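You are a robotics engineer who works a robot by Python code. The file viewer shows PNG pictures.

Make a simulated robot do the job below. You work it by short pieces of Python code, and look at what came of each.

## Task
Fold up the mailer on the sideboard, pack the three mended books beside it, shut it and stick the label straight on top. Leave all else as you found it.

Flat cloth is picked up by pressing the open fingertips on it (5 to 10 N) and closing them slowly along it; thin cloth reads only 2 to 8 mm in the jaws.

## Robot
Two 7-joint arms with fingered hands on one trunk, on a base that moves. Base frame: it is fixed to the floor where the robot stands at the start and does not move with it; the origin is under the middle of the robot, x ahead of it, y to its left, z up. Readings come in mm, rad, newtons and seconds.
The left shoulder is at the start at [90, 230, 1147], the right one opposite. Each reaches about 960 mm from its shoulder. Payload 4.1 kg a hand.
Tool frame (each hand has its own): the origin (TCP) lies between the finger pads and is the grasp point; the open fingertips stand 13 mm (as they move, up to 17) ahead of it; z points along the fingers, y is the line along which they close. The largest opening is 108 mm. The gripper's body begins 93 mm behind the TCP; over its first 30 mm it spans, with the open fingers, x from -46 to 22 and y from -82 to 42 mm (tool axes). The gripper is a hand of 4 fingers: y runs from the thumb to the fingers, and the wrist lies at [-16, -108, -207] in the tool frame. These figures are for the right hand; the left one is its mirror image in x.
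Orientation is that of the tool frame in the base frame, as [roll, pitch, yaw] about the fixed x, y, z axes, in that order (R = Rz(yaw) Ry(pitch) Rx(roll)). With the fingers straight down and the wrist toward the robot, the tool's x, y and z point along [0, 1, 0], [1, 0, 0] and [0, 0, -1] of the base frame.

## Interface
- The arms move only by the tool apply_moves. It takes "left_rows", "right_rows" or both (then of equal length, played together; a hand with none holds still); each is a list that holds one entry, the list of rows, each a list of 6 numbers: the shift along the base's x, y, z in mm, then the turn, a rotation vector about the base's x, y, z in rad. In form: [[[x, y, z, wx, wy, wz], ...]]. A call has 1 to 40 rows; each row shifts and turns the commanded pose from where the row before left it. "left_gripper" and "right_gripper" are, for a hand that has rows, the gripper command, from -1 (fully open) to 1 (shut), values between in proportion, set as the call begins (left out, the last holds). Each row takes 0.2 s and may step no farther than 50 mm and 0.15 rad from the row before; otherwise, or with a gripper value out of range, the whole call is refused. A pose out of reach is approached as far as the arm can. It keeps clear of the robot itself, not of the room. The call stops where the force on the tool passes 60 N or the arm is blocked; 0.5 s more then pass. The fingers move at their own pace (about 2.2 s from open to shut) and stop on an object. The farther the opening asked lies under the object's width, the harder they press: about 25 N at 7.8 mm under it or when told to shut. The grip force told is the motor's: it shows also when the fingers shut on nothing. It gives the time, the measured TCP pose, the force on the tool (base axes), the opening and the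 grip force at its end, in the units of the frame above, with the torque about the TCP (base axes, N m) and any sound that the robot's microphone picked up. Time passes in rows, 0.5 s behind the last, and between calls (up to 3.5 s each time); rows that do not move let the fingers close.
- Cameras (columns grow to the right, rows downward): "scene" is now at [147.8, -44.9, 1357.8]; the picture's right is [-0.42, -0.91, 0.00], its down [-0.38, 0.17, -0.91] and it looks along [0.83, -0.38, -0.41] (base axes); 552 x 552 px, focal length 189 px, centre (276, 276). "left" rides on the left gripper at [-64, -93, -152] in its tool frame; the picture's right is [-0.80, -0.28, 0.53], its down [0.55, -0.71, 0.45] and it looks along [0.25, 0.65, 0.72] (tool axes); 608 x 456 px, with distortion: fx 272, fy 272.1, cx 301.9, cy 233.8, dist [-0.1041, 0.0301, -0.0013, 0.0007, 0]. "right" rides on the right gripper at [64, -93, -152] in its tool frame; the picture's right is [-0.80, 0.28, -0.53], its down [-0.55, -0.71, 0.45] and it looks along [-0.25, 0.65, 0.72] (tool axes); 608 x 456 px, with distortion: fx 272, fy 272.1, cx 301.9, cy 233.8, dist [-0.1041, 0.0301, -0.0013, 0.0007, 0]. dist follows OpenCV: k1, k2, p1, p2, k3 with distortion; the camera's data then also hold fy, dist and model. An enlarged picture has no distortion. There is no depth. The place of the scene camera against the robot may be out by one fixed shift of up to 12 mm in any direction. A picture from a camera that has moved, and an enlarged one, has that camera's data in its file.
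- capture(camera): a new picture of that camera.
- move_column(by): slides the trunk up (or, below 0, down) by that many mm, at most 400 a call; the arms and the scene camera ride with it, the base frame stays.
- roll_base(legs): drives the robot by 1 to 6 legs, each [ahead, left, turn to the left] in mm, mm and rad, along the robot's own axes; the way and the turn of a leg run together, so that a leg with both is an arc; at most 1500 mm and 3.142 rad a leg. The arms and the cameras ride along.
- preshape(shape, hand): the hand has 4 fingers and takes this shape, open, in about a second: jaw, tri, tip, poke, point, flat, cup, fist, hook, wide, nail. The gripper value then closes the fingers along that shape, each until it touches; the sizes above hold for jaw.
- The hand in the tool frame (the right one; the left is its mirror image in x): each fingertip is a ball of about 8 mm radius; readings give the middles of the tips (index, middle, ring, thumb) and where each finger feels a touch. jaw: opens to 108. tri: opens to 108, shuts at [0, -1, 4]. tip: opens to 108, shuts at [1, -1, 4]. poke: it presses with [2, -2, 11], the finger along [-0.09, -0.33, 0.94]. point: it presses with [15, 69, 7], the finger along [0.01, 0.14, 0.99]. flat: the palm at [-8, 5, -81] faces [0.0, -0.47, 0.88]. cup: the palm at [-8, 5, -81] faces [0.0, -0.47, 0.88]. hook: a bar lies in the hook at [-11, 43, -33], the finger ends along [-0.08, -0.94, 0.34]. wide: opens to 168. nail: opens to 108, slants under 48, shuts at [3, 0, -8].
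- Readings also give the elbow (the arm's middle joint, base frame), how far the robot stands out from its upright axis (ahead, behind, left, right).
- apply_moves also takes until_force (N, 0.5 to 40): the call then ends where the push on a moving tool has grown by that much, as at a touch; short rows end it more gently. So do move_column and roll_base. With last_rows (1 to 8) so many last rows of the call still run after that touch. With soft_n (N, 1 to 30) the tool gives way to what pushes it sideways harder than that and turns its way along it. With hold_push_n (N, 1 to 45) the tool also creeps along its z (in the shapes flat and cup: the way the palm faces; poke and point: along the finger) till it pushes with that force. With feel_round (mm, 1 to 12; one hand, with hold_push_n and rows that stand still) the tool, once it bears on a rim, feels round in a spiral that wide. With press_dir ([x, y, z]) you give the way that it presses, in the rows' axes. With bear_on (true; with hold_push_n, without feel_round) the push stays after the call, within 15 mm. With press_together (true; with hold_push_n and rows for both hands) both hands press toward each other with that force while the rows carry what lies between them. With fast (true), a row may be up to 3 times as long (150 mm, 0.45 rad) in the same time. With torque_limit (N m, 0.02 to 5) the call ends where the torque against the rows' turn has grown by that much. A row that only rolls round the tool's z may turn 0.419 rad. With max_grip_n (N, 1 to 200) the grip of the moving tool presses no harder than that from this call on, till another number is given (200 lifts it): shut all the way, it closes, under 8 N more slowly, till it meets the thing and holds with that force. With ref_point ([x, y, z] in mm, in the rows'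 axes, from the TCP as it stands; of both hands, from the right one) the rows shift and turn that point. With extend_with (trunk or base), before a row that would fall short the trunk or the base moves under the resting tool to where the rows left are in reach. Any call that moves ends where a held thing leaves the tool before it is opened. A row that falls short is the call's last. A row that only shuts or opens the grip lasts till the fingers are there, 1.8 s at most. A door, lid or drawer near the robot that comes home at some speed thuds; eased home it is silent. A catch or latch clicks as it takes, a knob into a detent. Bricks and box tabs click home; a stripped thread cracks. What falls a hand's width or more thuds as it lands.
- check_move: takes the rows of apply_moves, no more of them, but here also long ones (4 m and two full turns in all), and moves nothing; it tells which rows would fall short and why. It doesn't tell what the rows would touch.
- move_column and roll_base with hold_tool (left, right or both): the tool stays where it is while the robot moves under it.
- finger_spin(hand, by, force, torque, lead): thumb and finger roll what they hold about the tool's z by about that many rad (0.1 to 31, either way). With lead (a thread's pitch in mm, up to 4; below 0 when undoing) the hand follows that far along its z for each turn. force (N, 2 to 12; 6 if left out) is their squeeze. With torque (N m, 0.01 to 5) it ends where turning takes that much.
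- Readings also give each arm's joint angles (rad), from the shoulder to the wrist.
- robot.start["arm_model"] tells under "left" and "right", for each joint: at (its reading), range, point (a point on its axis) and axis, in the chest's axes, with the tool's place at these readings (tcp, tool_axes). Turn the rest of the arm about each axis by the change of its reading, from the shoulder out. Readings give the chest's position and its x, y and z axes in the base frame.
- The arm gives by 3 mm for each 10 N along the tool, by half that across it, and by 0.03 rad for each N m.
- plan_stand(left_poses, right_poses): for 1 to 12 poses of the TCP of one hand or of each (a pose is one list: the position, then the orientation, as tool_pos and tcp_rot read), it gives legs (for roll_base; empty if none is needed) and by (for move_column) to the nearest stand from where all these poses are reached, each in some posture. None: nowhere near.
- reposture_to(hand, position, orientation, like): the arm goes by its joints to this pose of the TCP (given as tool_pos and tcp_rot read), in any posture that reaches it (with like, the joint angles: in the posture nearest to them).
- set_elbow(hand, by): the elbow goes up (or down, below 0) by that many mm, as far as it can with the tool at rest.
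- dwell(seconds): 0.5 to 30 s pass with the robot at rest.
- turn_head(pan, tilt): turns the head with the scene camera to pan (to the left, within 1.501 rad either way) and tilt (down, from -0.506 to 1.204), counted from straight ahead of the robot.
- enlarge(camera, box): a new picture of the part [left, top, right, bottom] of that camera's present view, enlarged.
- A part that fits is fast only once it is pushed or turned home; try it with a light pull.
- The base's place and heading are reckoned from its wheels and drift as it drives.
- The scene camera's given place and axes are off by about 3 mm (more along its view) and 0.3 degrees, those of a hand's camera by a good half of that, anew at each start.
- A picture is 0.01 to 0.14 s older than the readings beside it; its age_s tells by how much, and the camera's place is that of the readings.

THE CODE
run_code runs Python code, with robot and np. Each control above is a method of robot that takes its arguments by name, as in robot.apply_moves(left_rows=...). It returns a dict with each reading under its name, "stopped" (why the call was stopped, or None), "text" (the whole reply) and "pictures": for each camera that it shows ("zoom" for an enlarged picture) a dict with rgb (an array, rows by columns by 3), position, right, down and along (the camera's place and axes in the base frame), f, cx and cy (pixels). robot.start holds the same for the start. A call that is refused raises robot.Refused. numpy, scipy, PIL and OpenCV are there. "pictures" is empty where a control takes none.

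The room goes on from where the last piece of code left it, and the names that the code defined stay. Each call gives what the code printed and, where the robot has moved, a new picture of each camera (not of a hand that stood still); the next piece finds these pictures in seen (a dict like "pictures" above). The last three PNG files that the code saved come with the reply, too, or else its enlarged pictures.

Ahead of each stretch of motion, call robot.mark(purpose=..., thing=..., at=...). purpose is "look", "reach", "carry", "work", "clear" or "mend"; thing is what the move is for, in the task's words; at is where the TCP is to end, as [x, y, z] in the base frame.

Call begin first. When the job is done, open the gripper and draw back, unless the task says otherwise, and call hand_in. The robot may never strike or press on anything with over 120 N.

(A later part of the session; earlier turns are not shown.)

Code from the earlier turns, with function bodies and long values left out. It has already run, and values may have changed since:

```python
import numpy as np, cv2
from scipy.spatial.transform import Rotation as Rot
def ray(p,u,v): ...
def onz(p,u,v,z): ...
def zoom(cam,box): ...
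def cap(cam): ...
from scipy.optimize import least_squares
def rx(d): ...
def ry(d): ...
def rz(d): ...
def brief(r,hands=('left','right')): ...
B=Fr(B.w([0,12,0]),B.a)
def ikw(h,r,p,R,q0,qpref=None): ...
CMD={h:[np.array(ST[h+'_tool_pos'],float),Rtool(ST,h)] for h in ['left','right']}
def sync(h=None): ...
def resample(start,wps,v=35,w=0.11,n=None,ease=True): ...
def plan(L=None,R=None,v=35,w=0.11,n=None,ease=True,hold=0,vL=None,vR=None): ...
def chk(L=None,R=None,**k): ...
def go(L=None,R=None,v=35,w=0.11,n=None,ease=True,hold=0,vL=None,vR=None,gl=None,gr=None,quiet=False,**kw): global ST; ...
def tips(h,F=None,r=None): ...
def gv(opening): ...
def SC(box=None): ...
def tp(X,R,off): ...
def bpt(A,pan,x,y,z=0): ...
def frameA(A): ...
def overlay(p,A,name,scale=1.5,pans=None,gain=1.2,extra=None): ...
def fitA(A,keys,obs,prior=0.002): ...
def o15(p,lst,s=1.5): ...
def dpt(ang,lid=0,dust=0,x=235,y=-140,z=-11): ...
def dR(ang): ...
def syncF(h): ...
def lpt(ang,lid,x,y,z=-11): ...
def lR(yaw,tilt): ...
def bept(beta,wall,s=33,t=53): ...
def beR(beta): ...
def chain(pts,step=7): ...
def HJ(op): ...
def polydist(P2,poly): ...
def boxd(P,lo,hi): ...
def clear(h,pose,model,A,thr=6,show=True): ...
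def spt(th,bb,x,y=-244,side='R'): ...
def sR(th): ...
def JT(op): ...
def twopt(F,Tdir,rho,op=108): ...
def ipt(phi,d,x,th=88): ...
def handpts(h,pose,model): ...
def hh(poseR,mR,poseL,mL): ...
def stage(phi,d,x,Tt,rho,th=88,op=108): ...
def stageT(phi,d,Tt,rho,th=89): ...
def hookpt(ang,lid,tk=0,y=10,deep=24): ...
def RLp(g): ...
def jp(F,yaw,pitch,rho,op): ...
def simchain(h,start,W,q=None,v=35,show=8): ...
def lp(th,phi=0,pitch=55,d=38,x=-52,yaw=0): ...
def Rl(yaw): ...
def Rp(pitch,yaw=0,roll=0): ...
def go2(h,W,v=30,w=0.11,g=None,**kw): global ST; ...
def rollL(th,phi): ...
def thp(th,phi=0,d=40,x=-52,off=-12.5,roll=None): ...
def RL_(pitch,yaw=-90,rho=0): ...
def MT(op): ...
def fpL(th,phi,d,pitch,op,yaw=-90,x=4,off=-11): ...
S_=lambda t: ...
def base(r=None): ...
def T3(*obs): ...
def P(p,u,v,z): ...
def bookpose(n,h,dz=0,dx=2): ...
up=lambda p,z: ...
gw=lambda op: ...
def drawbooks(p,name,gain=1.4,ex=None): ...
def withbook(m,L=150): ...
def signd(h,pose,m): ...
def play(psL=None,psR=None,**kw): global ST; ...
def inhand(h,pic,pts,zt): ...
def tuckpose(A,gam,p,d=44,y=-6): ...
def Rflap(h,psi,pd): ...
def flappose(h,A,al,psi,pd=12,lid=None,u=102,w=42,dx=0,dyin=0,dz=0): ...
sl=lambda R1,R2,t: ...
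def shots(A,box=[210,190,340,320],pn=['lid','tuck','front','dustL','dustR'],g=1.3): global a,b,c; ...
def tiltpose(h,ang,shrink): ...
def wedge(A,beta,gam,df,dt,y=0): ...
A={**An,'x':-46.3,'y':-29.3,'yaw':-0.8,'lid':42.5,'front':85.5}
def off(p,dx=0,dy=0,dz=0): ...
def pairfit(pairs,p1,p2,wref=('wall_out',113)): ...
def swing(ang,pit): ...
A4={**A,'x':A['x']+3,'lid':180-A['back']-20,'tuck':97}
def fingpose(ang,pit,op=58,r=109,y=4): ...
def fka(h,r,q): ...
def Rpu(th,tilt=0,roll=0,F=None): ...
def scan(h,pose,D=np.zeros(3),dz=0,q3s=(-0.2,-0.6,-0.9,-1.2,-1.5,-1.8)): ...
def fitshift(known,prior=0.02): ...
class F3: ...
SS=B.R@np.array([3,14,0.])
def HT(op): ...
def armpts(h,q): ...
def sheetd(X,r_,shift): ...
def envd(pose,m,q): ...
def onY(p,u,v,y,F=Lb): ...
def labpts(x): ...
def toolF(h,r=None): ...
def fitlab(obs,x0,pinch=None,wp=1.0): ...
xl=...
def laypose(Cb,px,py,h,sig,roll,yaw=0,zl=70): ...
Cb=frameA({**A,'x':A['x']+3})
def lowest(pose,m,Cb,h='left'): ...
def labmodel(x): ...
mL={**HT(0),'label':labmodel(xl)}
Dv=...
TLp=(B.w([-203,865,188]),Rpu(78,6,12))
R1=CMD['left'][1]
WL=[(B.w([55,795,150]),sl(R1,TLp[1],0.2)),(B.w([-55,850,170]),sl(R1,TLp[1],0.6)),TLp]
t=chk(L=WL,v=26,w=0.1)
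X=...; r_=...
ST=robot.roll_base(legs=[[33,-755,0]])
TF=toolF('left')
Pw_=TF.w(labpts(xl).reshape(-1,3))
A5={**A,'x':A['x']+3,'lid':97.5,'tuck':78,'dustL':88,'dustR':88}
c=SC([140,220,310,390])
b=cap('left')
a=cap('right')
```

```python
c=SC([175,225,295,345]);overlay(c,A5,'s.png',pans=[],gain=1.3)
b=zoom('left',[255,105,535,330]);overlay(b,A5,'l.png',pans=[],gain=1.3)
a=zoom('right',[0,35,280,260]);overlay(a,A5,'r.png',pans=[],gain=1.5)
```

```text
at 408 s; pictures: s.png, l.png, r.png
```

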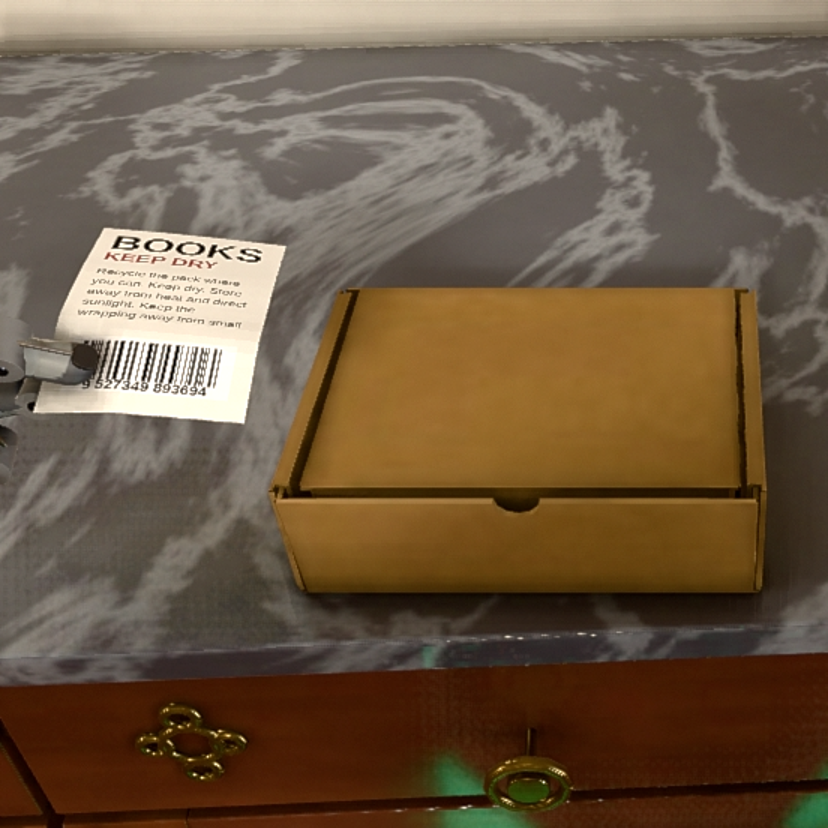

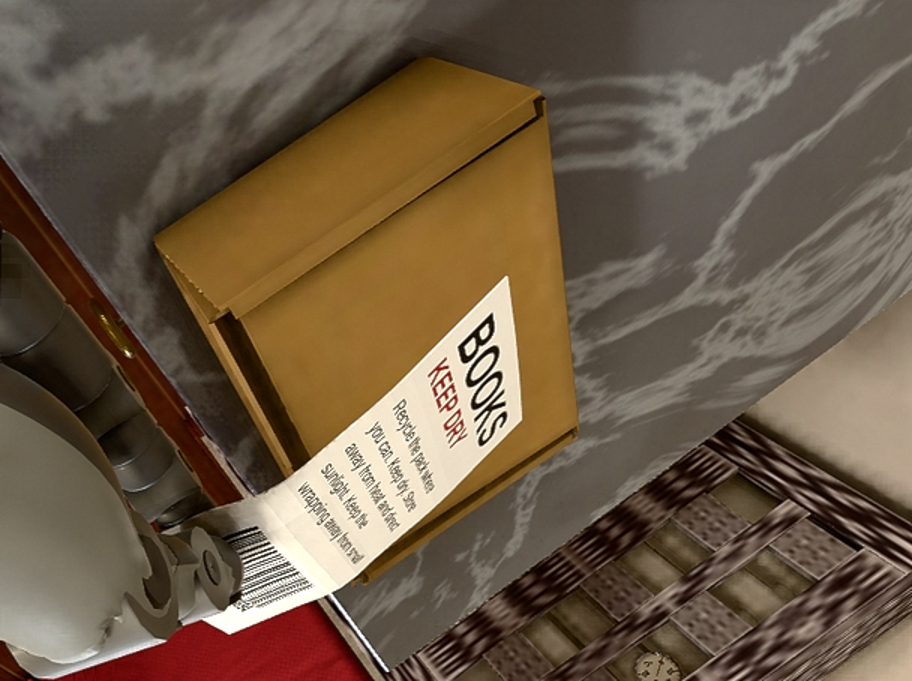

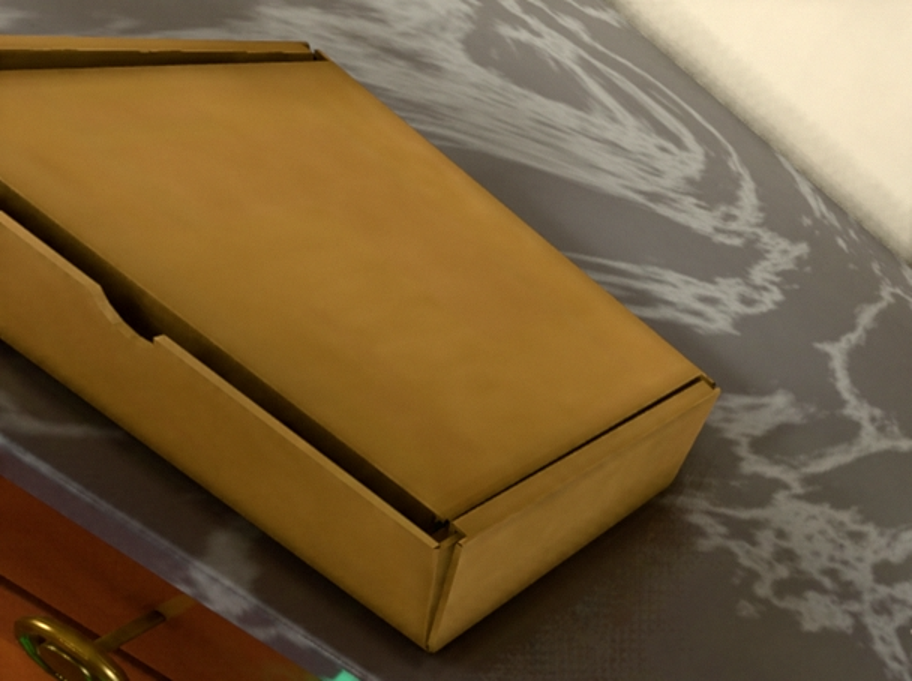

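```python
obs=o15(c,[(270,491,'outL',(-77,190,-3)),(767,492,'outR',(-77,-190,-3)),(336,293,'outL',(77,190,-3)),(757,292,'outR',(77,-190,-3)),(300,486,'lid',(298,105,-3)),(741,486,'lid',(298,-105,-3)),(358,288,'lid',(151,105,-3)),(734,288,'lid',(151,-105,-3)),(299,588,'outL',(-77,117,-3)),(762,588,'outR',(-77,-117,-3)),(278,502,'front',(-150,113,-3)),(758,502,'front',(-150,-113,-3))])
obs+=o15(b,[(154,238,'outL',(-77,117,-3)),(428,57,'outL',(77,117,-3)),(541,91,'outL',(77,190,-3)),(218,309,'outL',(-77,190,-3)),(241,318,'lid',(298,105,-3)),(545,114,'lid',(151,105,-3))])
obs+=o15(a,[(432,652,'outR',(-77,-117,-3)),(674,484,'outR',(77,-117,-3)),(720,391,'outR',(77,-190,-3)),(462,545,'outR',(-77,-190,-3)),(449,520,'lid',(298,-105,-3)),(704,375,'lid',(151,-105,-3)),(330,60,'lid',(151,105,-3))])
A=fitA(A5,['x','y','yaw','lid','back','front','z'],obs);C=frameA(A)
for pt in (('lid',151,0,-3),('lid',298,0,-3),('front',-150,0,-3),('outL',0,190,-3)): print(pt,C.l(bpt(A,*pt)).round(1))
print('direct: lid FR',C.l(T3((c,741,486),(a,449,520))[0]).round(1),'lid BR',C.l(T3((c,734,288),(a,704,375))[0]).round(1),'lid FL',C.l(T3((c,300,486),(b,241,318))[0]).round(1),'lid BL',C.l(T3((c,358,288),(b,545,114),(a,330,60))[0]).round(1))
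xl=fitlab([(b,507,276,3,0),(b,522,419,3,1),(b,228,633,0,1),(b,342,586,1,1),(c,103,227,3,0),(c,286,245,3,1),(c,244,423,0,1),(c,33,412,0,0),(c,253,362,1,1)],xl,pinch=[-1,-1.5,3.8])
TF=toolF('left');Pw_=TF.w(labpts(xl).reshape(-1,3))
print('first panel rpy',Rot.from_matrix(C.R.T@TF.R@Rot.from_rotvec(xl[3:6]).as_matrix()).as_euler('xyz',degrees=True).round(1))
for nm,ob in (('BL',[(b,507,276),(c,103,227)]),('BR',[(b,522,419),(c,286,245)]),('FR',[(b,228,633),(c,244,423)])):
    X,e=T3(*ob);print(nm,C.l(X).round(1),e)
print(C.l(Pw_).round(1)[[6,7,1]])
overlay(c,A,'s.png',pans=['lid','front'],gain=1.3,extra=list(Pw_));overlay(b,A,'l.png',pans=['lid','front'],gain=1.3,extra=list(Pw_))
```

```text
{'x': -44.9, 'y': -26.5, 'yaw': -1.0, 'lid': 92.3, 'back': 90.4, 'front': 85.0, 'z': -1.5} res [2.  1.  1.8 0.2 1.  1.9 1.4 0.8 0.8 0.9 1.5 1.6 2.1 3.5 2.  0.8 1.4 4.2 2.7 1.5 1.9 2.7 1.1 1.6 1.6]
('lid', 151, 0, -3) [76.4 -0.  72.5]
('lid', 298, 0, -3) [-70.4  -0.   65.6]
('front', -150, 0, -3) [-84.9   0.   69.6]
('outL', 0, 190, -3) [ -0.  118.5  70. ]
direct: lid FR [ -74.2 -106.7   69.9] lid BR [  78.2 -105.7   71. ] lid FL [-70.4 104.8  65.9] lid BL [ 78.7 107.7  70.2]
res [2.5 1.6 0.9 4.3 0.7 2.2 0.7 2.3 5.9] droop [11.9 -0. ]
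pinch in label [ 16.7 -11.    2. ]
first panel rpy [ 12.  -10.3   4.4]
BL [-37.2 174.8 192.7] [0.2, 0.2]
BR [-28.4  99.9 176.9] [0.1, 0.1]
FR [-140.3   89.1  173.1] [0.6, 0.6]
[[ -39.1  173.3  193.3]
 [ -30.7  101.3  178.2]
 [-140.5   89.6  173.4]]
at 408 s; pictures: s.png, l.png
```

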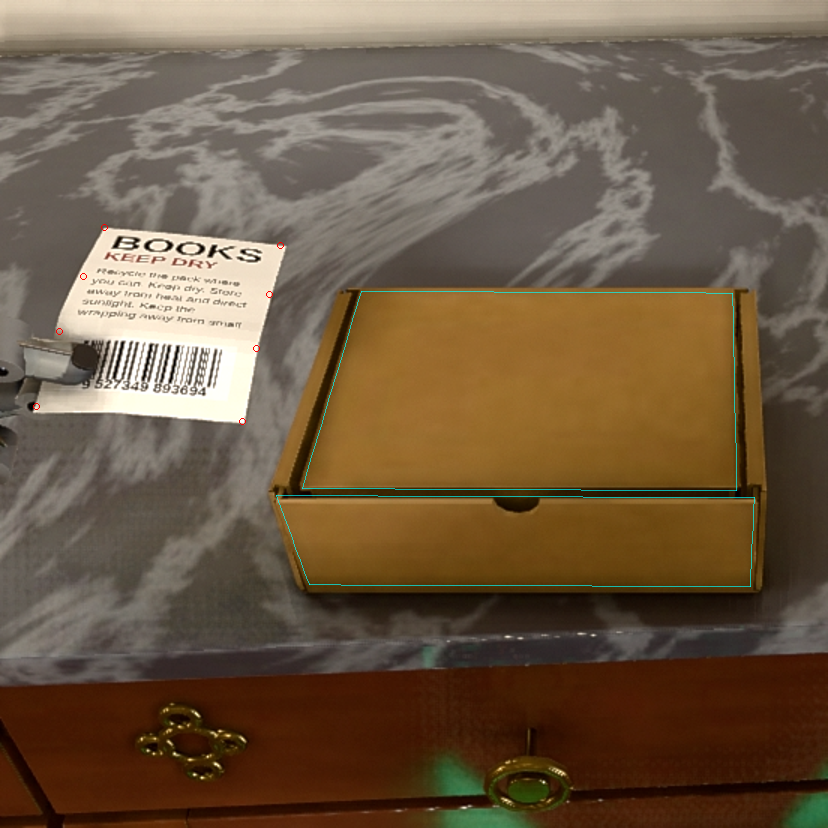

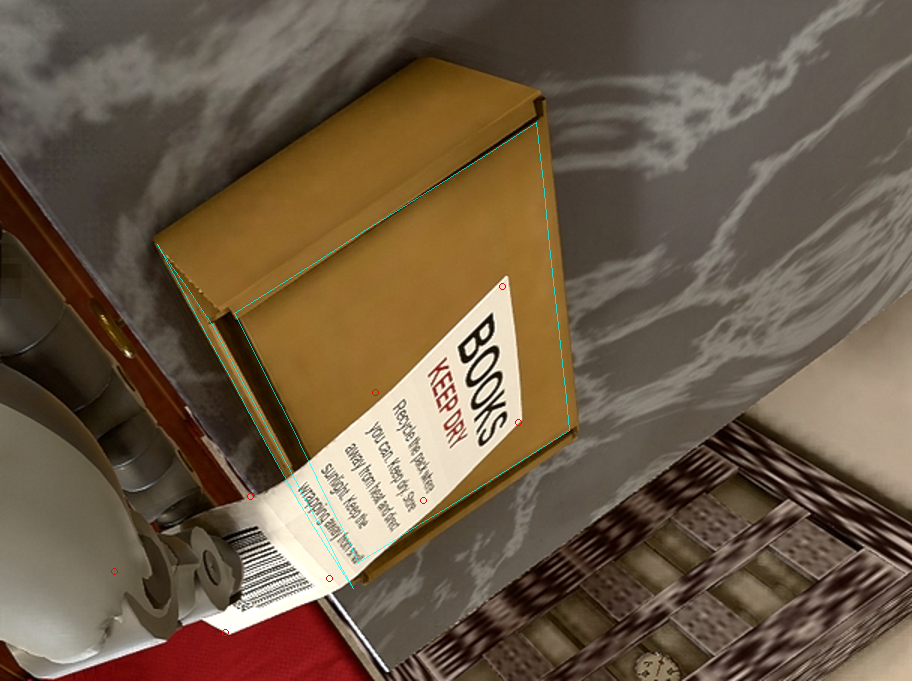

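```python
LL,LW=114.5,77.0
xl=fitlab([(b,507,276,3,0),(b,522,419,3,1),(b,228,633,0,1),(b,345,584,1,1),(b,280,485,1,0),(c,103,227,3,0),(c,286,245,3,1),(c,244,423,0,1),(c,33,412,0,0)],xl,pinch=[-1,-1.5,3.8],wp=0.5)
Pw_=TF.w(labpts(xl).reshape(-1,3))
print('first panel rpy',Rot.from_matrix(C.R.T@TF.R@Rot.from_rotvec(xl[3:6]).as_matrix()).as_euler('xyz',degrees=True).round(1))
overlay(c,A,'s.png',pans=[],gain=1.3,extra=list(Pw_));overlay(b,A,'l.png',pans=[],gain=1.3,extra=list(Pw_))
```

```text
res [0.8 0.9 1.8 0.7 3.7 0.7 0.4 1.3 2.8] droop [ 7.3 29.5]
pinch in label [ 14.6 -13.4   2.9]
first panel rpy [ 11.2 -16.9   2.3]
at 408 s; pictures: s.png, l.png
```

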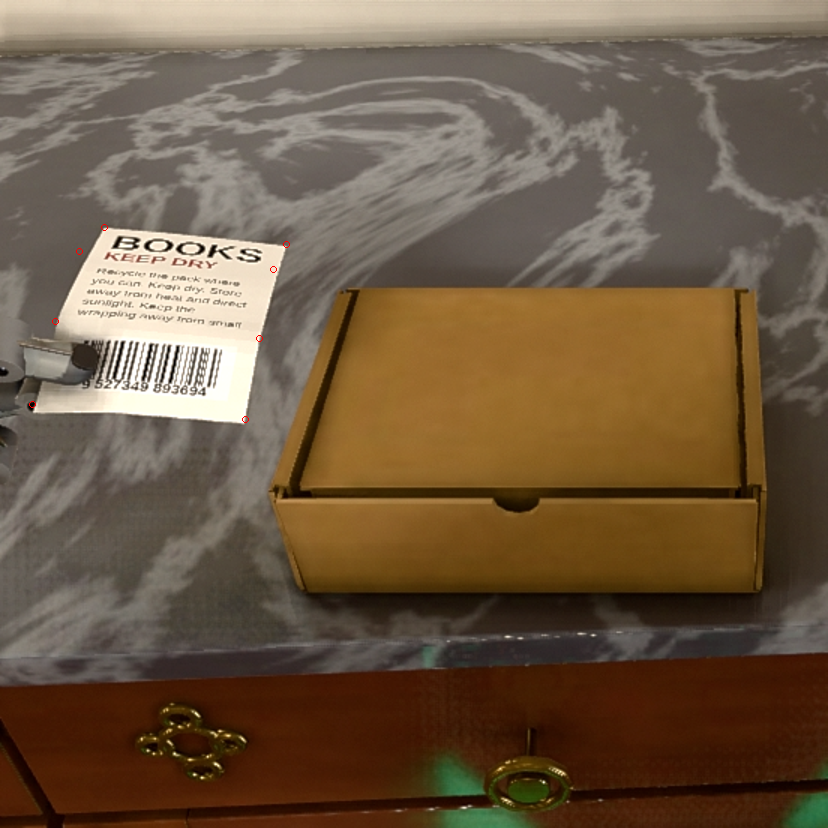

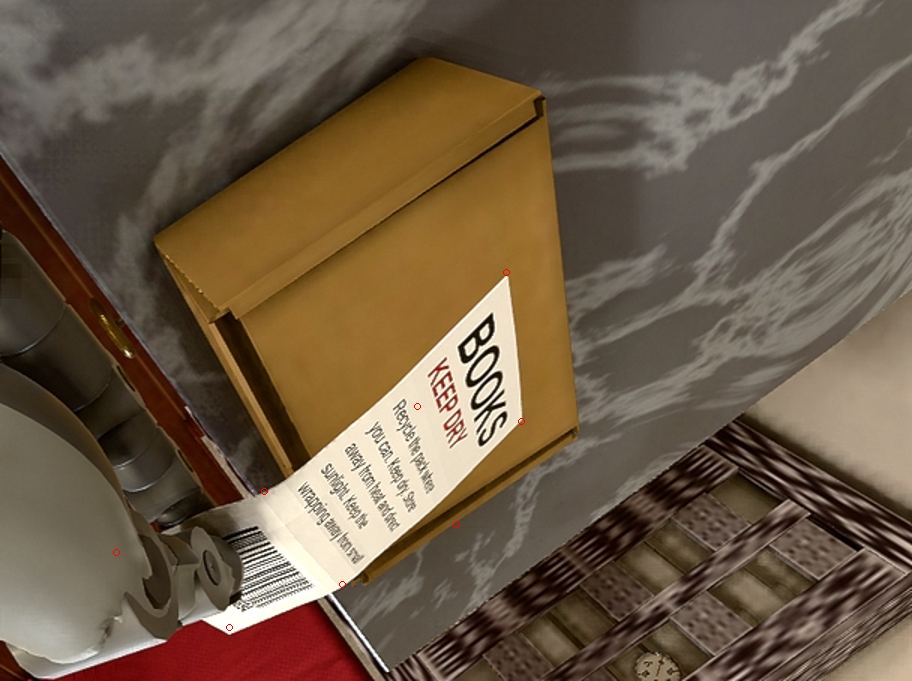

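```python
import cv2
def labcontour(p,seed):
    im=p['rgb'].astype(float);g=im.min(2);thr=0.5*(g[seed[1],seed[0]]+70)
    m=(g>thr).astype(np.uint8);m=cv2.morphologyEx(m,cv2.MORPH_CLOSE,np.ones((9,9),np.uint8))
    n,lb=cv2.connectedComponents(m);m=(lb==lb[seed[1],seed[0]]).astype(np.uint8)
    cs,_=cv2.findContours(m,cv2.RETR_EXTERNAL,cv2.CHAIN_APPROX_NONE);return max(cs,key=len)[:,0,:].astype(float)*1.5
def between(ct,p0,p1,maxd=45):
    p0,p1=np.array(p0,float),np.array(p1,float);i=np.argmin(np.linalg.norm(ct-p0,axis=1));j=np.argmin(np.linalg.norm(ct-p1,axis=1))
    n=len(ct);s1=ct[np.arange(i,i+(j-i)%n+1)%n];s2=ct[np.arange(j,j+(i-j)%n+1)%n][::-1]
    return s1 if len(s1)<len(s2) else s2
def curve3(p1,e1,p2,e2,n=12):
    out=[]
    for u,v in e1[np.linspace(0,len(e1)-1,n).astype(int)]:
        best=min((T3((p1,u,v),(p2,s,t)) for s,t in e2),key=lambda x:0) if False else None
        o1,d1=ray(p1,u/1.5,v/1.5);ds=[]
        for s,t in e2:
            o2,d2=ray(p2,s/1.5,t/1.5);nn=np.cross(d1,d2);ds.append(abs((o2-o1)@nn)/np.linalg.norm(nn))
        s,t=e2[int(np.argmin(ds))];out.append(T3((p1,u,v),(p2,s,t))[0])
    return np.array(out)
cb_=labcontour(b,(int(440/1.5),int(480/1.5)));cc_=labcontour(c,(int(170/1.5),int(405/1.5)))
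eR=curve3(b,between(cb_,(228,633),(522,419)),c,between(cc_,(244,423),(286,245)),14)
eL=curve3(b,between(cb_,(230,503),(507,276)),c,between(cc_,(52,338),(103,227)),10)
print(C.l(eR).round(1));print(C.l(eL).round(1))
print('len right',np.linalg.norm(np.diff(eR,axis=0),axis=1).sum())
```

```text
[[-139.7   89.7  174.1]
 [-128.4   90.3  177.3]
 [-117.    90.9  180. ]
 [-107.2   90.6  185.6]
 [-108.3   85.8  195.6]
 [-106.6   82.4  204.5]
 [-106.    84.   200.8]
 [-106.4   88.6  189.8]
 [ -99.4   91.8  183.7]
 [ -87.    93.3  183.2]
 [ -73.4   95.1  182.3]
 [ -58.6   96.6  181.1]
 [ -44.3   98.7  178.9]
 [ -28.8  100.3  176.7]]
[[-112.5  165.5  197. ]
 [-108.1  165.8  197.6]
 [-100.1  166.9  198.2]
 [ -91.6  167.8  198.1]
 [ -82.9  168.7  197.7]
 [ -74.5  169.6  196.8]
 [ -65.2  170.7  196. ]
 [ -56.1  171.9  194.8]
 [ -46.5  173.1  193.5]
 [ -37.3  174.7  192.2]]
len right 152.82370340685915
at 408 s; pictures: none, as the robot has not moved
```

```python
def fitlab2(obs,x0,pinch,dr,wd=0.5):
    TF=toolF('left')
    def f(x):
        Pts=labpts(x);res=[]
        for p,u,v,i,j in obs:
            o,d=ray(p,u/1.5,v/1.5);d=d/np.linalg.norm(d);Q=TF.w(Pts[i,j])-o;res+=list(Q-d*(Q@d))
        res.append(0.4*(np.array(pinch)-x[:3])@Rot.from_rotvec(x[3:6]).as_matrix()[:,2])
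        return np.r_[res,wd*(x[6]-dr[0]),2*wd*(x[7]-dr[1])]
    s=least_squares(f,x0);x=s.x
    print('res',np.linalg.norm(s.fun[:3*len(obs)].reshape(-1,3),axis=1).round(1),'droop',x[6:].round(1),'pinch in label',(Rot.from_rotvec(x[3:6]).as_matrix().T@(np.array(pinch)-x[:3])).round(1))
    return x
LL,LW=113.5,76.5;pin=np.array([-1,-1.5,3.8])
xl=fitlab2([(b,507,276,3,0),(b,522,419,3,1),(b,228,633,0,1),(c,103,227,3,0),(c,286,245,3,1),(c,244,423,0,1),(c,33,412,0,0)],xl,pin,(17.5,5))
R_lt=Rot.from_rotvec(xl[3:6]).as_matrix();pl=R_lt.T@(pin-xl[:3])
print('first panel rpy',Rot.from_matrix(C.R.T@TF.R@R_lt).as_euler('xyz',degrees=True).round(1))
PY=-20+LW/2+pl[1];XF=2+LL/2;print('pinch y',PY,'far edge x',XF)
for sig,roll,h in ((30,3,44),(35,3,43),(35,6,41),(40,4,41)):
    ps_=laypose(C,-22,PY,h,sig,roll);print(sig,roll,h,lowest(ps_,HT(0),C));scan('left',ps_,q3s=(-0.2,-0.7,-1.2))
```

```text
res [0.5 0.6 0.8 0.2 0.6 0.7 1.2] droop [17.3  5. ] pinch in label [ 16.9 -12.4   2. ]
first panel rpy [ 11.4 -15.6   3.3]
pinch y 5.811384326059562 far edge x 58.75
30 3 44 {'index': 2, 'middle': 11, 'ring': 26, 'thumb': 38, 'palm': 16, 'side': 39, 'cam': 99, 'camb': 85}
   [0.75, 0.56, -0.2, 1.62, 1.8, -1.76, 2.92] c0.000 elb [-341.  292.   95.] wr [-39. 188. 224.] link [-86. 172. 270.]
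   [0.94, 0.89, -0.7, 1.6, 2.16, -1.36, 2.76] c0.000 elb [-332.  366.  202.] wr [-39. 188. 224.] link [-78. 166. 275.]
   [1.24, 1.02, -1.2, 1.56, 2.5, -1.14, 2.52] c0.000 elb [-316.  373.  300.] wr [-39. 188. 224.] link [-64. 158. 280.]
35 3 43 {'index': 3, 'middle': 13, 'ring': 29, 'thumb': 37, 'palm': 18, 'side': 43, 'cam': 91, 'camb': 78}
   [0.77, 0.55, -0.2, 1.58, 1.84, -1.79, 2.98] c0.000 elb [-336.  288.   99.] wr [-30. 188. 220.] link [-75. 174. 269.]
   [0.96, 0.87, -0.7, 1.55, 2.2, -1.41, 2.8] c0.000 elb [-326.  359.  202.] wr [-30. 188. 220.] link [-66. 167. 274.]
   [1.25, 1.0, -1.2, 1.51, 2.54, -1.21, 2.55] c0.000 elb [-311.  366.  298.] wr [-30. 188. 220.] link [-52. 159. 278.]
35 6 41 {'index': 5, 'middle': 13, 'ring': 29, 'thumb': 35, 'palm': 20, 'side': 45, 'cam': 93, 'camb': 80}
   [0.79, 0.54, -0.2, 1.56, 1.81, -1.84, 2.98] c0.000 elb [-329.  281.  104.] wr [-24. 182. 227.] link [-69. 167. 275.]
   [0.98, 0.85, -0.7, 1.54, 2.17, -1.47, 2.81] c0.000 elb [-320.  353.  204.] wr [-24. 182. 227.] link [-61. 160. 280.]
   [1.26, 0.98, -1.2, 1.49, 2.51, -1.25, 2.58] c0.000 elb [-306.  360.  300.] wr [-24. 182. 227.] link [-48. 152. 283.]
40 4 41 {'index': 4, 'middle': 15, 'ring': 32, 'thumb': 35, 'palm': 20, 'side': 47, 'cam': 84, 'camb': 70}
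   [0.79, 0.54, -0.2, 1.52, 1.87, -1.84, 3.03] c0.000 elb [-329.  281.  104.] wr [-18. 186. 218.] link [-62. 173. 269.]
   [0.98, 0.84, -0.7, 1.49, 2.23, -1.48, 2.84] c0.000 elb [-319.  350.  202.] wr [-18. 186. 218.] link [-52. 166. 273.]
   [1.26, 0.97, -1.2, 1.44, 2.57, -1.28, 2.6] c0.000 elb [-303.  356.  296.] wr [-18. 186. 218.] link [-39. 158. 276.]
at 408 s; pictures: none, as the robot has not moved
```

```python
ZL=70.5
def presspose(x,y,z,op=28,yaw=80):   # (x,y): midway between thumb and the index/middle pair, z: height of the pads' underside
    return tp(C.w([x,y,z+8]),Rp(0,yaw),[-0.5,0,4])
hovL=laypose(C,-21,PY,68,20,4,zl=ZL);touchL=laypose(C,-21,PY,53.5,20,4,zl=ZL);layL=laypose(C,-18.5,PY,42,35,4,zl=ZL)
hovR=presspose(42,-22,ZL+55);pinR=presspose(42,-22,ZL)
R1=CMD['left'][1]
WL=[(C.w([-70,70,175]),sl(R1,hovL[1],0.55)),hovL]
R2=CMD['right'][1]
WR=[(C.w([-20,-150,165]),sl(R2,hovR[1],0.6)),hovR]
mL={**HT(0),'label':labmodel(xl)}
ps,_=plan(WL,WR,v=28,w=0.11)
for pL,pR in zip(ps['left'],ps['right']):
    X,r_=handpts('left',pL,mL);print(C.l(pL[0]).round(),C.l(pR[0]).round(),hh(pR,HJ(28),pL,mL),round(sheetd(X,r_,B.R@np.array([0,4,0.]))),min(lowest(pL,mL,C).values()),min(lowest(pR,HJ(28),C,'right').values()))
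print('final',hh(pinR,HJ(28),layL,HT(0)),lowest(layL,HT(0),C),lowest(touchL,HT(0),C))
chk(L=WL+[touchL,layL],R=WR+[pinR],v=28,w=0.11)
q=simchain('left',CMD['left'],WL+[touchL,layL],show=4);simchain('right',CMD['right'],WR+[pinR],show=3)
S=armpts('left',q);print('left arm-sign',round(sheetd(S[:,:3],S[:,3],np.zeros(3))))
```

```text
[-128.  149.  189.] [-103. -256.  172.] 313.0 132 99 149
[-119.  136.  187.] [ -90. -239.  171.] 281.0 133 93 134
[-109.  123.  184.] [ -77. -223.  170.] 249.0 124 86 120
[-100.  111.  182.] [ -63. -206.  168.] 217.0 112 79 108
[-91.  98. 180.] [ -50. -189.  167.] 186.0 103 73 97
[-81.  85. 178.] [ -37. -172.  166.] 155.0 96 66 89
[-72.  72. 175.] [ -24. -156.  165.] 124.0 92 60 83
[-63.  61. 169.] [ -12. -133.  161.] 91.0 91 50 78
[-54.  49. 162.] [  -0. -109.  156.] 58.0 92 39 71
[-45.  38. 155.] [ 12. -84. 151.] 28.0 82 28 65
[-36.  27. 148.] [ 24. -59. 145.] 15.0 75 18 60
[-27.  15. 141.] [ 36. -34. 140.] 15.0 71 7 55
[-23.   9. 138.] [ 42. -22. 138.] 16.0 71 2 52
final 24.0 {'index': 4, 'middle': 13, 'ring': 29, 'thumb': 36, 'palm': 19, 'side': 44, 'cam': 92, 'camb': 79} {'index': 11, 'middle': 16, 'ring': 28, 'thumb': 49, 'palm': 23, 'side': 41, 'cam': 121, 'camb': 108}
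15 rows; every row is in reach
left fingertips at the last pose, as now bent (base frame): [[657.0, -270.0, 1121.0], [629.0, -215.0, 1138.0], [615.0, -213.0, 1152.0], [663.0, -267.0, 1131.0]]
right fingertips at the last pose, as now bent (base frame): [[711.0, -242.0, 1093.0], [728.0, -241.0, 1093.0], [746.0, -238.0, 1097.0], [733.0, -314.0, 1095.0]]
[0.39, 0.82, 0.17, 2.26, 1.65, -1.65, 2.62] 0.0 elb [-431.  425.   82.] wr [-195.  327.  313.]
[0.55, 0.75, 0.0, 2.11, 1.67, -1.69, 2.76] 0.0 elb [-374.  393.   91.] wr [-129.  283.  306.]
[0.67, 0.66, -0.12, 1.91, 1.7, -1.71, 2.84] 0.0 elb [-330.  353.   95.] wr [-64. 243. 283.]
[0.73, 0.57, -0.19, 1.71, 1.71, -1.72, 2.84] 0.0 elb [-308.  317.   91.] wr [-15. 213. 240.]
[0.78, 0.55, -0.2, 1.59, 1.81, -1.79, 2.94] 0.0 elb [-295.  309.  101.] wr [ 10. 213. 227.]
[0.79, 0.55, -0.21, 1.55, 1.83, -1.8, 2.97] 0.0 elb [-292.  307.  104.] wr [ 17. 213. 223.]
[0.9, 1.0, -0.7, 2.48, 0.79, -1.65, 1.18] 0.0 elb [-317. -596.  216.] wr [-231. -299.  362.]
[1.01, 0.89, -0.73, 2.21, 1.0, -1.39, 0.72] 0.0 elb [-278. -555.  221.] wr [-144. -274.  365.]
[1.16, 0.68, -0.79, 1.83, 1.27, -1.28, 0.17] 0.0 elb [-225. -473.  233.] wr [ -41. -211.  358.]
[1.26, 0.42, -0.85, 1.38, 1.43, -1.26, -0.32] 0.0 elb [-197. -370.  231.] wr [  39. -131.  307.]
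[1.24, 0.41, -0.86, 1.38, 1.42, -1.24, -0.33] 0.0 elb [-199. -370.  221.] wr [  39. -131.  289.]
left arm-sign 62
at 408 s; pictures: scene
```

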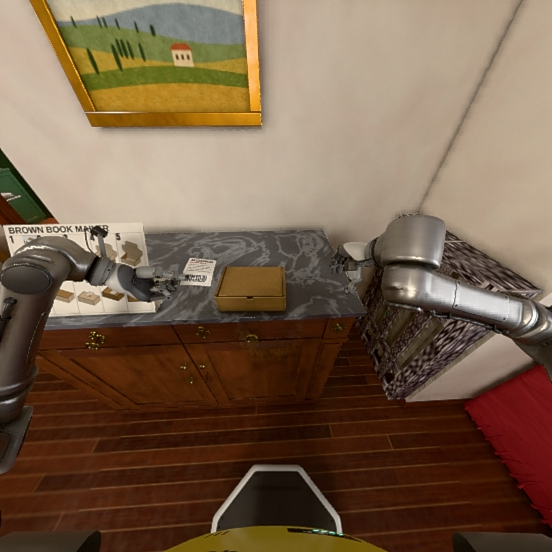

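```python
hovL=laypose(C,-21,PY,74,20,4,zl=ZL);hovR=presspose(42,-50,ZL+62)
WL=[(C.w([-70,70,178]),sl(R1,hovL[1],0.55)),hovL];WR=[(C.w([-20,-160,168]),sl(R2,hovR[1],0.6)),hovR]
robot.mark(purpose='carry',thing='label',at=layL[0].tolist())
r=go(L=WL,R=WR,vL=[24,18],vR=28,w=0.11,gr=gv(28))
print(ST['left_fingertips'])
TF=toolF('left');Pw_=TF.w(labpts(xl).reshape(-1,3))
tgt=[C.w([2+sx*LL/2,-20+sy*LW/2,ZL-1]) for sx in (-1,1) for sy in (-1,1)]
c=SC([205,240,300,335]);overlay(c,A,'s.png',pans=['lid'],gain=1.2,extra=list(Pw_))
b=zoom('left',[255,105,535,330]);overlay(b,A,'l.png',pans=['lid'],gain=1.2,extra=list(Pw_))
a=cap('right');overlay(a,A,'r.png',pans=['lid'],gain=1.2,extra=list(Pw_))
```

```text
t 411.5 stopped: None
left pos [-66.6 -18.6 142.7] F [ 0.  -0.2  1.1] open 0.2 grip 3.6 tip q [0.763, 0.634, -0.236, 1.749, 1.777, -1.658, 2.88] elb [-342.  315.  110.]
right pos [ -5.5 -78.5 144.7] F [-0.4 -0.2 -0.3] open 27.4 grip 0.0 jaw q [1.3, 0.508, -0.824, 1.459, 1.503, -1.309, -0.286] elb [-247. -422.  258.]
  > left_touch: [[-1.5, -2.8, 4.2], -, -, [-2.5, -1.4, 3.1]]
  > left joints allow a turn about the tool's z of: [6.283, -0.873]
  > right joints allow a turn about the tool's z of: [3.142, -0.873]
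   err left [ 1.1 -2.  -1.1] 0.3
   err right [-1.2 -1.4  0.2] 0.2
[[-1.5, 4.3, 3.8], [9.6, -2.3, -59.2], [26.7, -5.9, -67.9], [-1.4, -9.2, 3.3]]
at 412 s; pictures: scene, right, left, s.png, l.png, r.png
```

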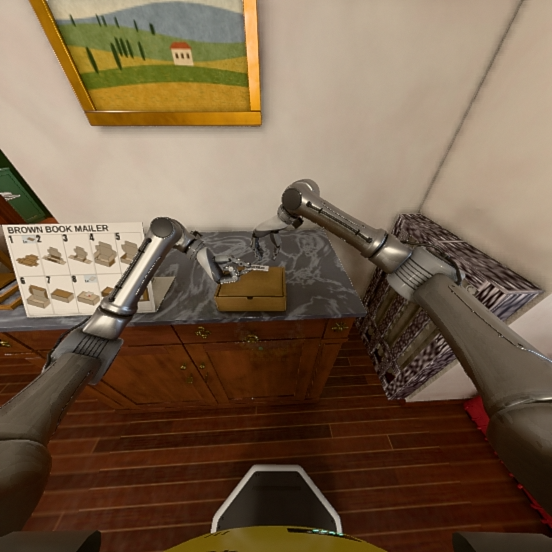

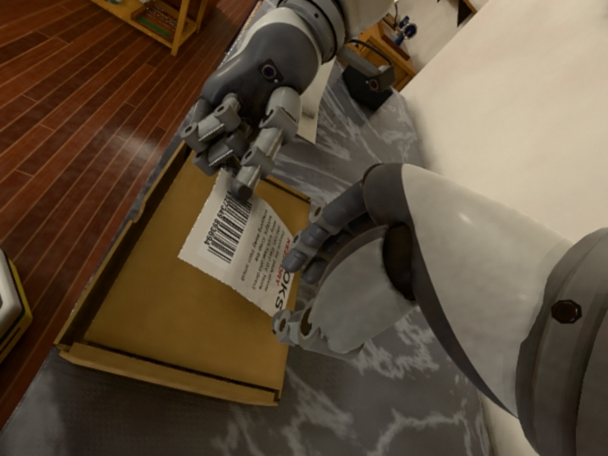

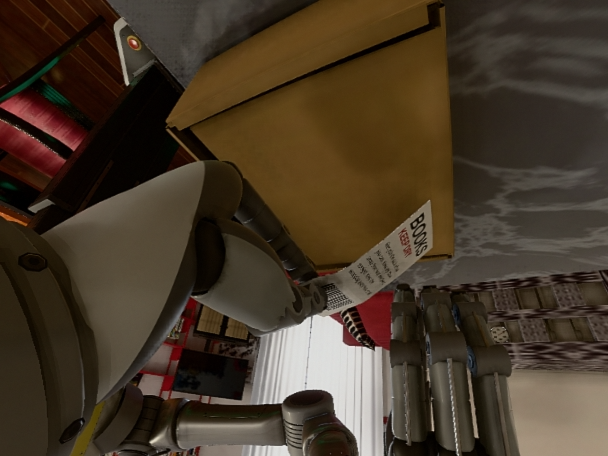

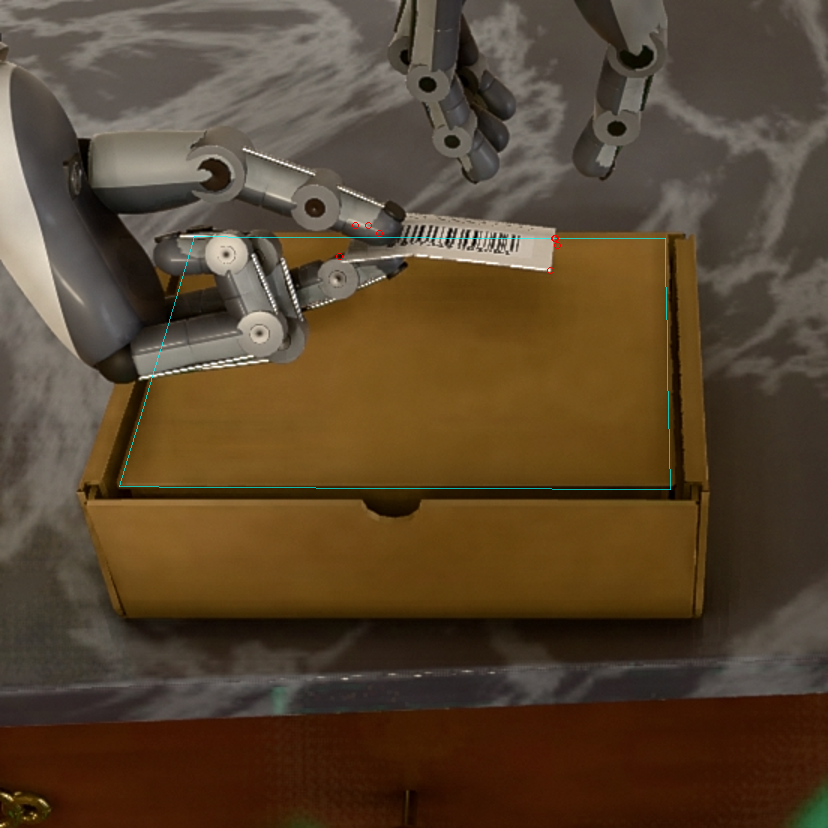

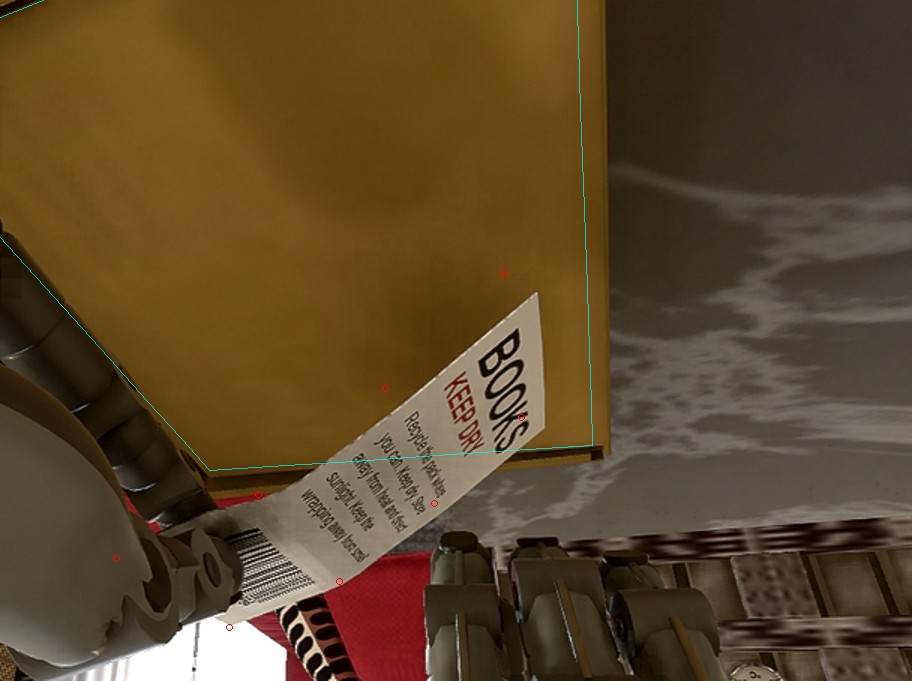

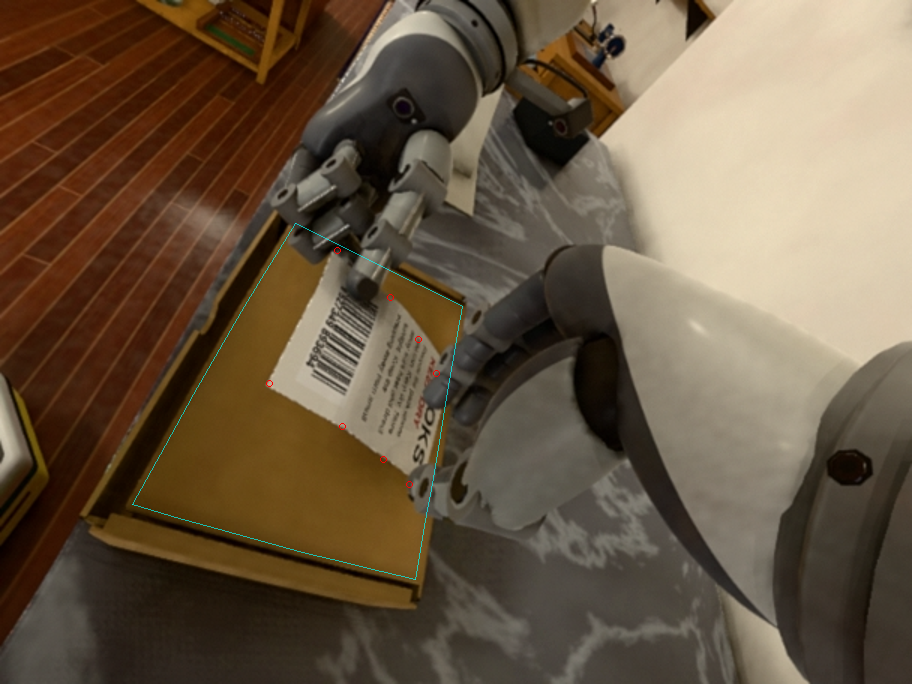

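```python
b=zoom('left',[150,0,520,330]);overlay(b,A,'l.png',pans=[],gain=1.5)
a=zoom('right',[45,130,345,420]);overlay(a,A,'r.png',pans=[],gain=1.4)
cz=SC([222,250,280,308]);overlay(cz,A,'s.png',pans=[],gain=1.3)
```

```text
at 412 s; pictures: l.png, r.png, s.png
```

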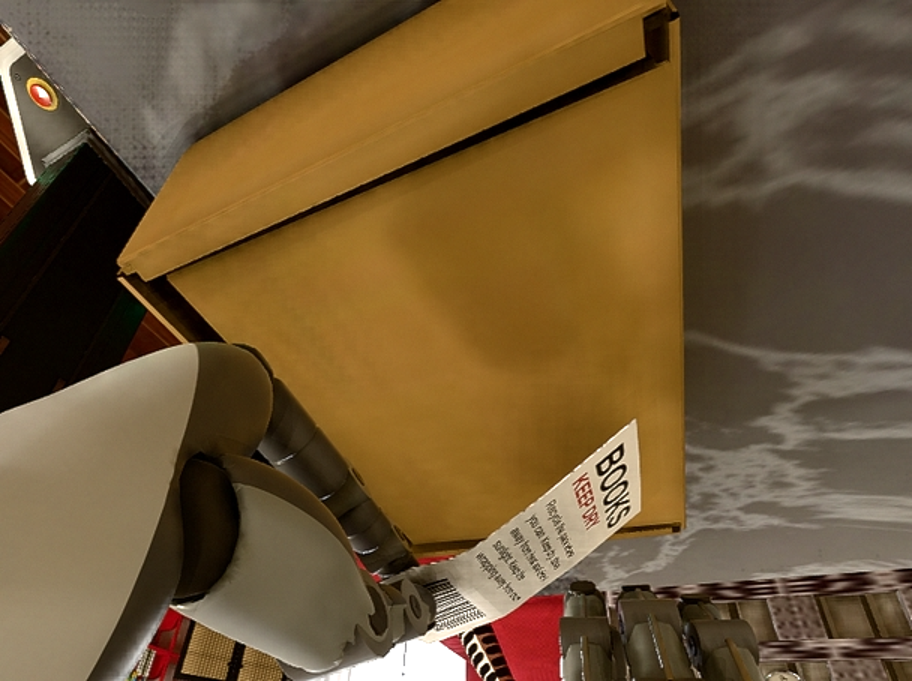

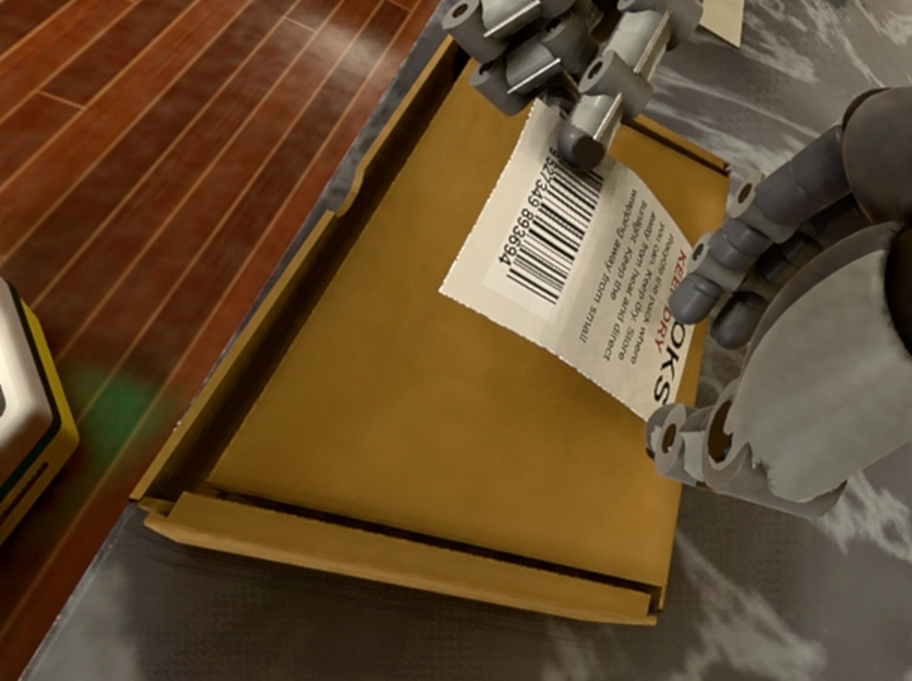

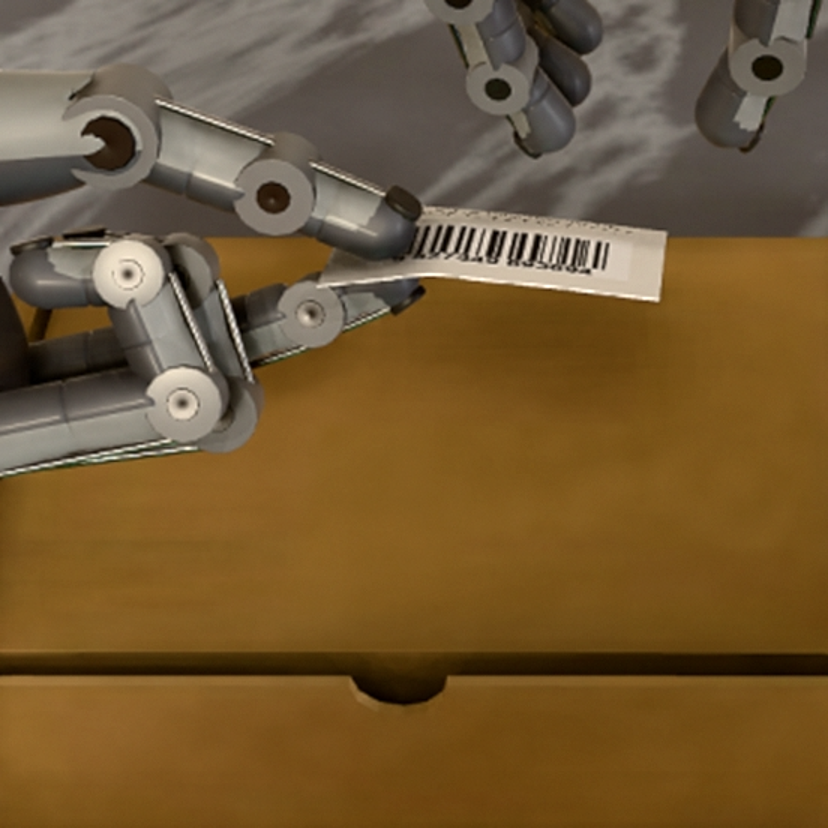

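```python
lidc={'FL':[(b,166,275)],'FR':[(a,207,481)],'BR':[(a,664,585),(b,684,524)],'BL':[(a,730,175),(b,680,58)]}
for k in lidc:
    print(k,[C.l(onz(p,u/1.5,v/1.5,1014+(66.5 if k[0]=='F' else 71.5))).round(1).tolist() for p,u,v in lidc[k]], C.l(T3(*lidc[k])[0]).round(1) if len(lidc[k])>1 else '')
for nm,ob in (('FR',[(cz,660,299),(a,439,291)]),('FL',[(cz,318,285),(a,537,97)]),('R1',[(cz,667,232),(b,497,620)]),('R1b',[(cz,667,232),(a,556,353)])):
    X,e=T3(*ob);print(nm,C.l(X).round(1),e)
def edge3(p1,pt,p2,e0,e1):
    o1,d1=ray(p1,pt[0]/1.5,pt[1]/1.5);o2,da=ray(p2,e0[0]/1.5,e0[1]/1.5);_,db=ray(p2,e1[0]/1.5,e1[1]/1.5);n=np.cross(da,db)
    return o1+d1*((o2-o1)@n)/(d1@n)
print('BR',C.l(edge3(b,(642,509),a,(590,378),(647,422))).round(1))
print('BL',C.l(edge3(b,(636,419),a,(660,200),(688,243))).round(1))
print('mid right',[C.l(edge3(b,pt,a,e0,e1)).round(1).tolist() for pt,e0,e1 in (((572,565),(560,357),(620,400)),)])
print('pinch',C.l(toolF('left').w(pin)).round(1))
xl2=fitlab2([(b,636,419,3,0),(b,642,509,3,1),(a,439,291,0,1),(cz,660,299,0,1),(cz,667,232,1,1),(b,497,620,1,1)],xl,pin,(13,4),0.1)
print(C.l(toolF('left').w(labpts(xl2).reshape(-1,3))).round(1).reshape(4,2,3))
```

```text
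FL [[-70.2, 106.9, 66.5]] 
FR [[-71.9, -106.8, 66.5]] 
BR [[79.4, -106.5, 71.5], [81.0, -103.9, 71.5]] [  80.8 -106.4   69.9]
BL [[78.7, 107.4, 71.5], [80.5, 107.4, 71.5]] [ 79.7 107.6  71.3]
FR [-38.3 -60.8 143.8] [0.4, 0.4]
FL [-37.8  15.3 147.2] [0.0, 0.0]
R1 [ -3.  -59.8 133.8] [1.7, 1.7]
R1b [ -1.3 -61.  134. ] [0.7, 0.7]
BR [ 62.2 -57.8  85.3]
BL [63.5 18.6 93.8]
mid right [[30.4, -58.9, 108.9]]
pinch [-19.8   3.8 143.4]
res [1.7 2.2 1.4 0.7 1.9 3.2] droop [17.9  3. ] pinch in label [ 17.2 -12.7  -0.9]
[[[-35.9  16.2 150.4]
  [-37.2 -59.9 142.5]]

 [[  0.4  16.7 139.9]
  [ -0.8 -59.4 132. ]]

 [[ 31.8  18.4 118.8]
  [ 30.5 -57.7 110.9]]

 [[ 62.   20.2  96.1]
  [ 60.7 -55.8  88.1]]]
at 412 s; pictures: none, as the robot has not moved
```

```python
Rcur=CMD['left'][1].copy();errL=np.array(ST['left_tool_pos'])-CMD['left'][0]
def lay2(px,py,pz,dsig,dyaw=-1.2,droll=0):
    return tp(C.w([px,py,pz])-errL*0.5,C.R@rz(dyaw)@ry(dsig)@rx(droll)@C.R.T@Rcur,pin)
tL=lay2(-22,4.3,126.5,1);tR=presspose(43,-21,ZL+40)
r=go(L=[tL],R=[presspose(42.5,-30,ZL+52),tR],vL=5,vR=10)
print('pinch',C.l(toolF('left').w(pin)).round(1),tips('right',C).round(1).tolist())
b=zoom('left',[150,0,520,330]);overlay(b,A,'l.png',pans=[],gain=1.5,extra=tgt)
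a=zoom('right',[45,130,345,420]);overlay(a,A,'r.png',pans=[],gain=1.4,extra=tgt)
cz=SC([222,250,280,308]);overlay(cz,A,'s.png',pans=[],gain=1.3,extra=tgt)
```

```text
t 413.0 stopped: None
left pos [-69.5 -16.6 124.4] F [ 0.2 -0.3  0.2] open 0.2 grip 3.9 tip q [0.747, 0.627, -0.248, 1.724, 1.78, -1.665, 2.84] elb [-352.  315.  103.]
right pos [ -4.3 -49.2 122.6] F [ 0.6 -0.2  0.1] open 27.4 grip 0.1 jaw q [1.295, 0.445, -0.853, 1.422, 1.459, -1.274, -0.276] elb [-248. -398.  247.]
  > left_touch: [[-0.8, -2.1, 4.3], -, -, [-0.2, -2.8, 3.3]]
  > left joints allow a turn about the tool's z of: [2.269, -0.873]
  > right joints allow a turn about the tool's z of: [2.967, -0.873]
   err left [-0.3  0.5 -1.9] 0.3
   err right [-1.5 -1.1  0.1] 0.3
pinch [-22.8   5.8 125.1] [[35.8, -0.1, 117.5], [54.0, -2.1, 118.2], [71.4, -5.2, 121.8], [37.7, -44.2, 119.3]]
at 413 s; pictures: scene, right, left, l.png, r.png, s.png
```

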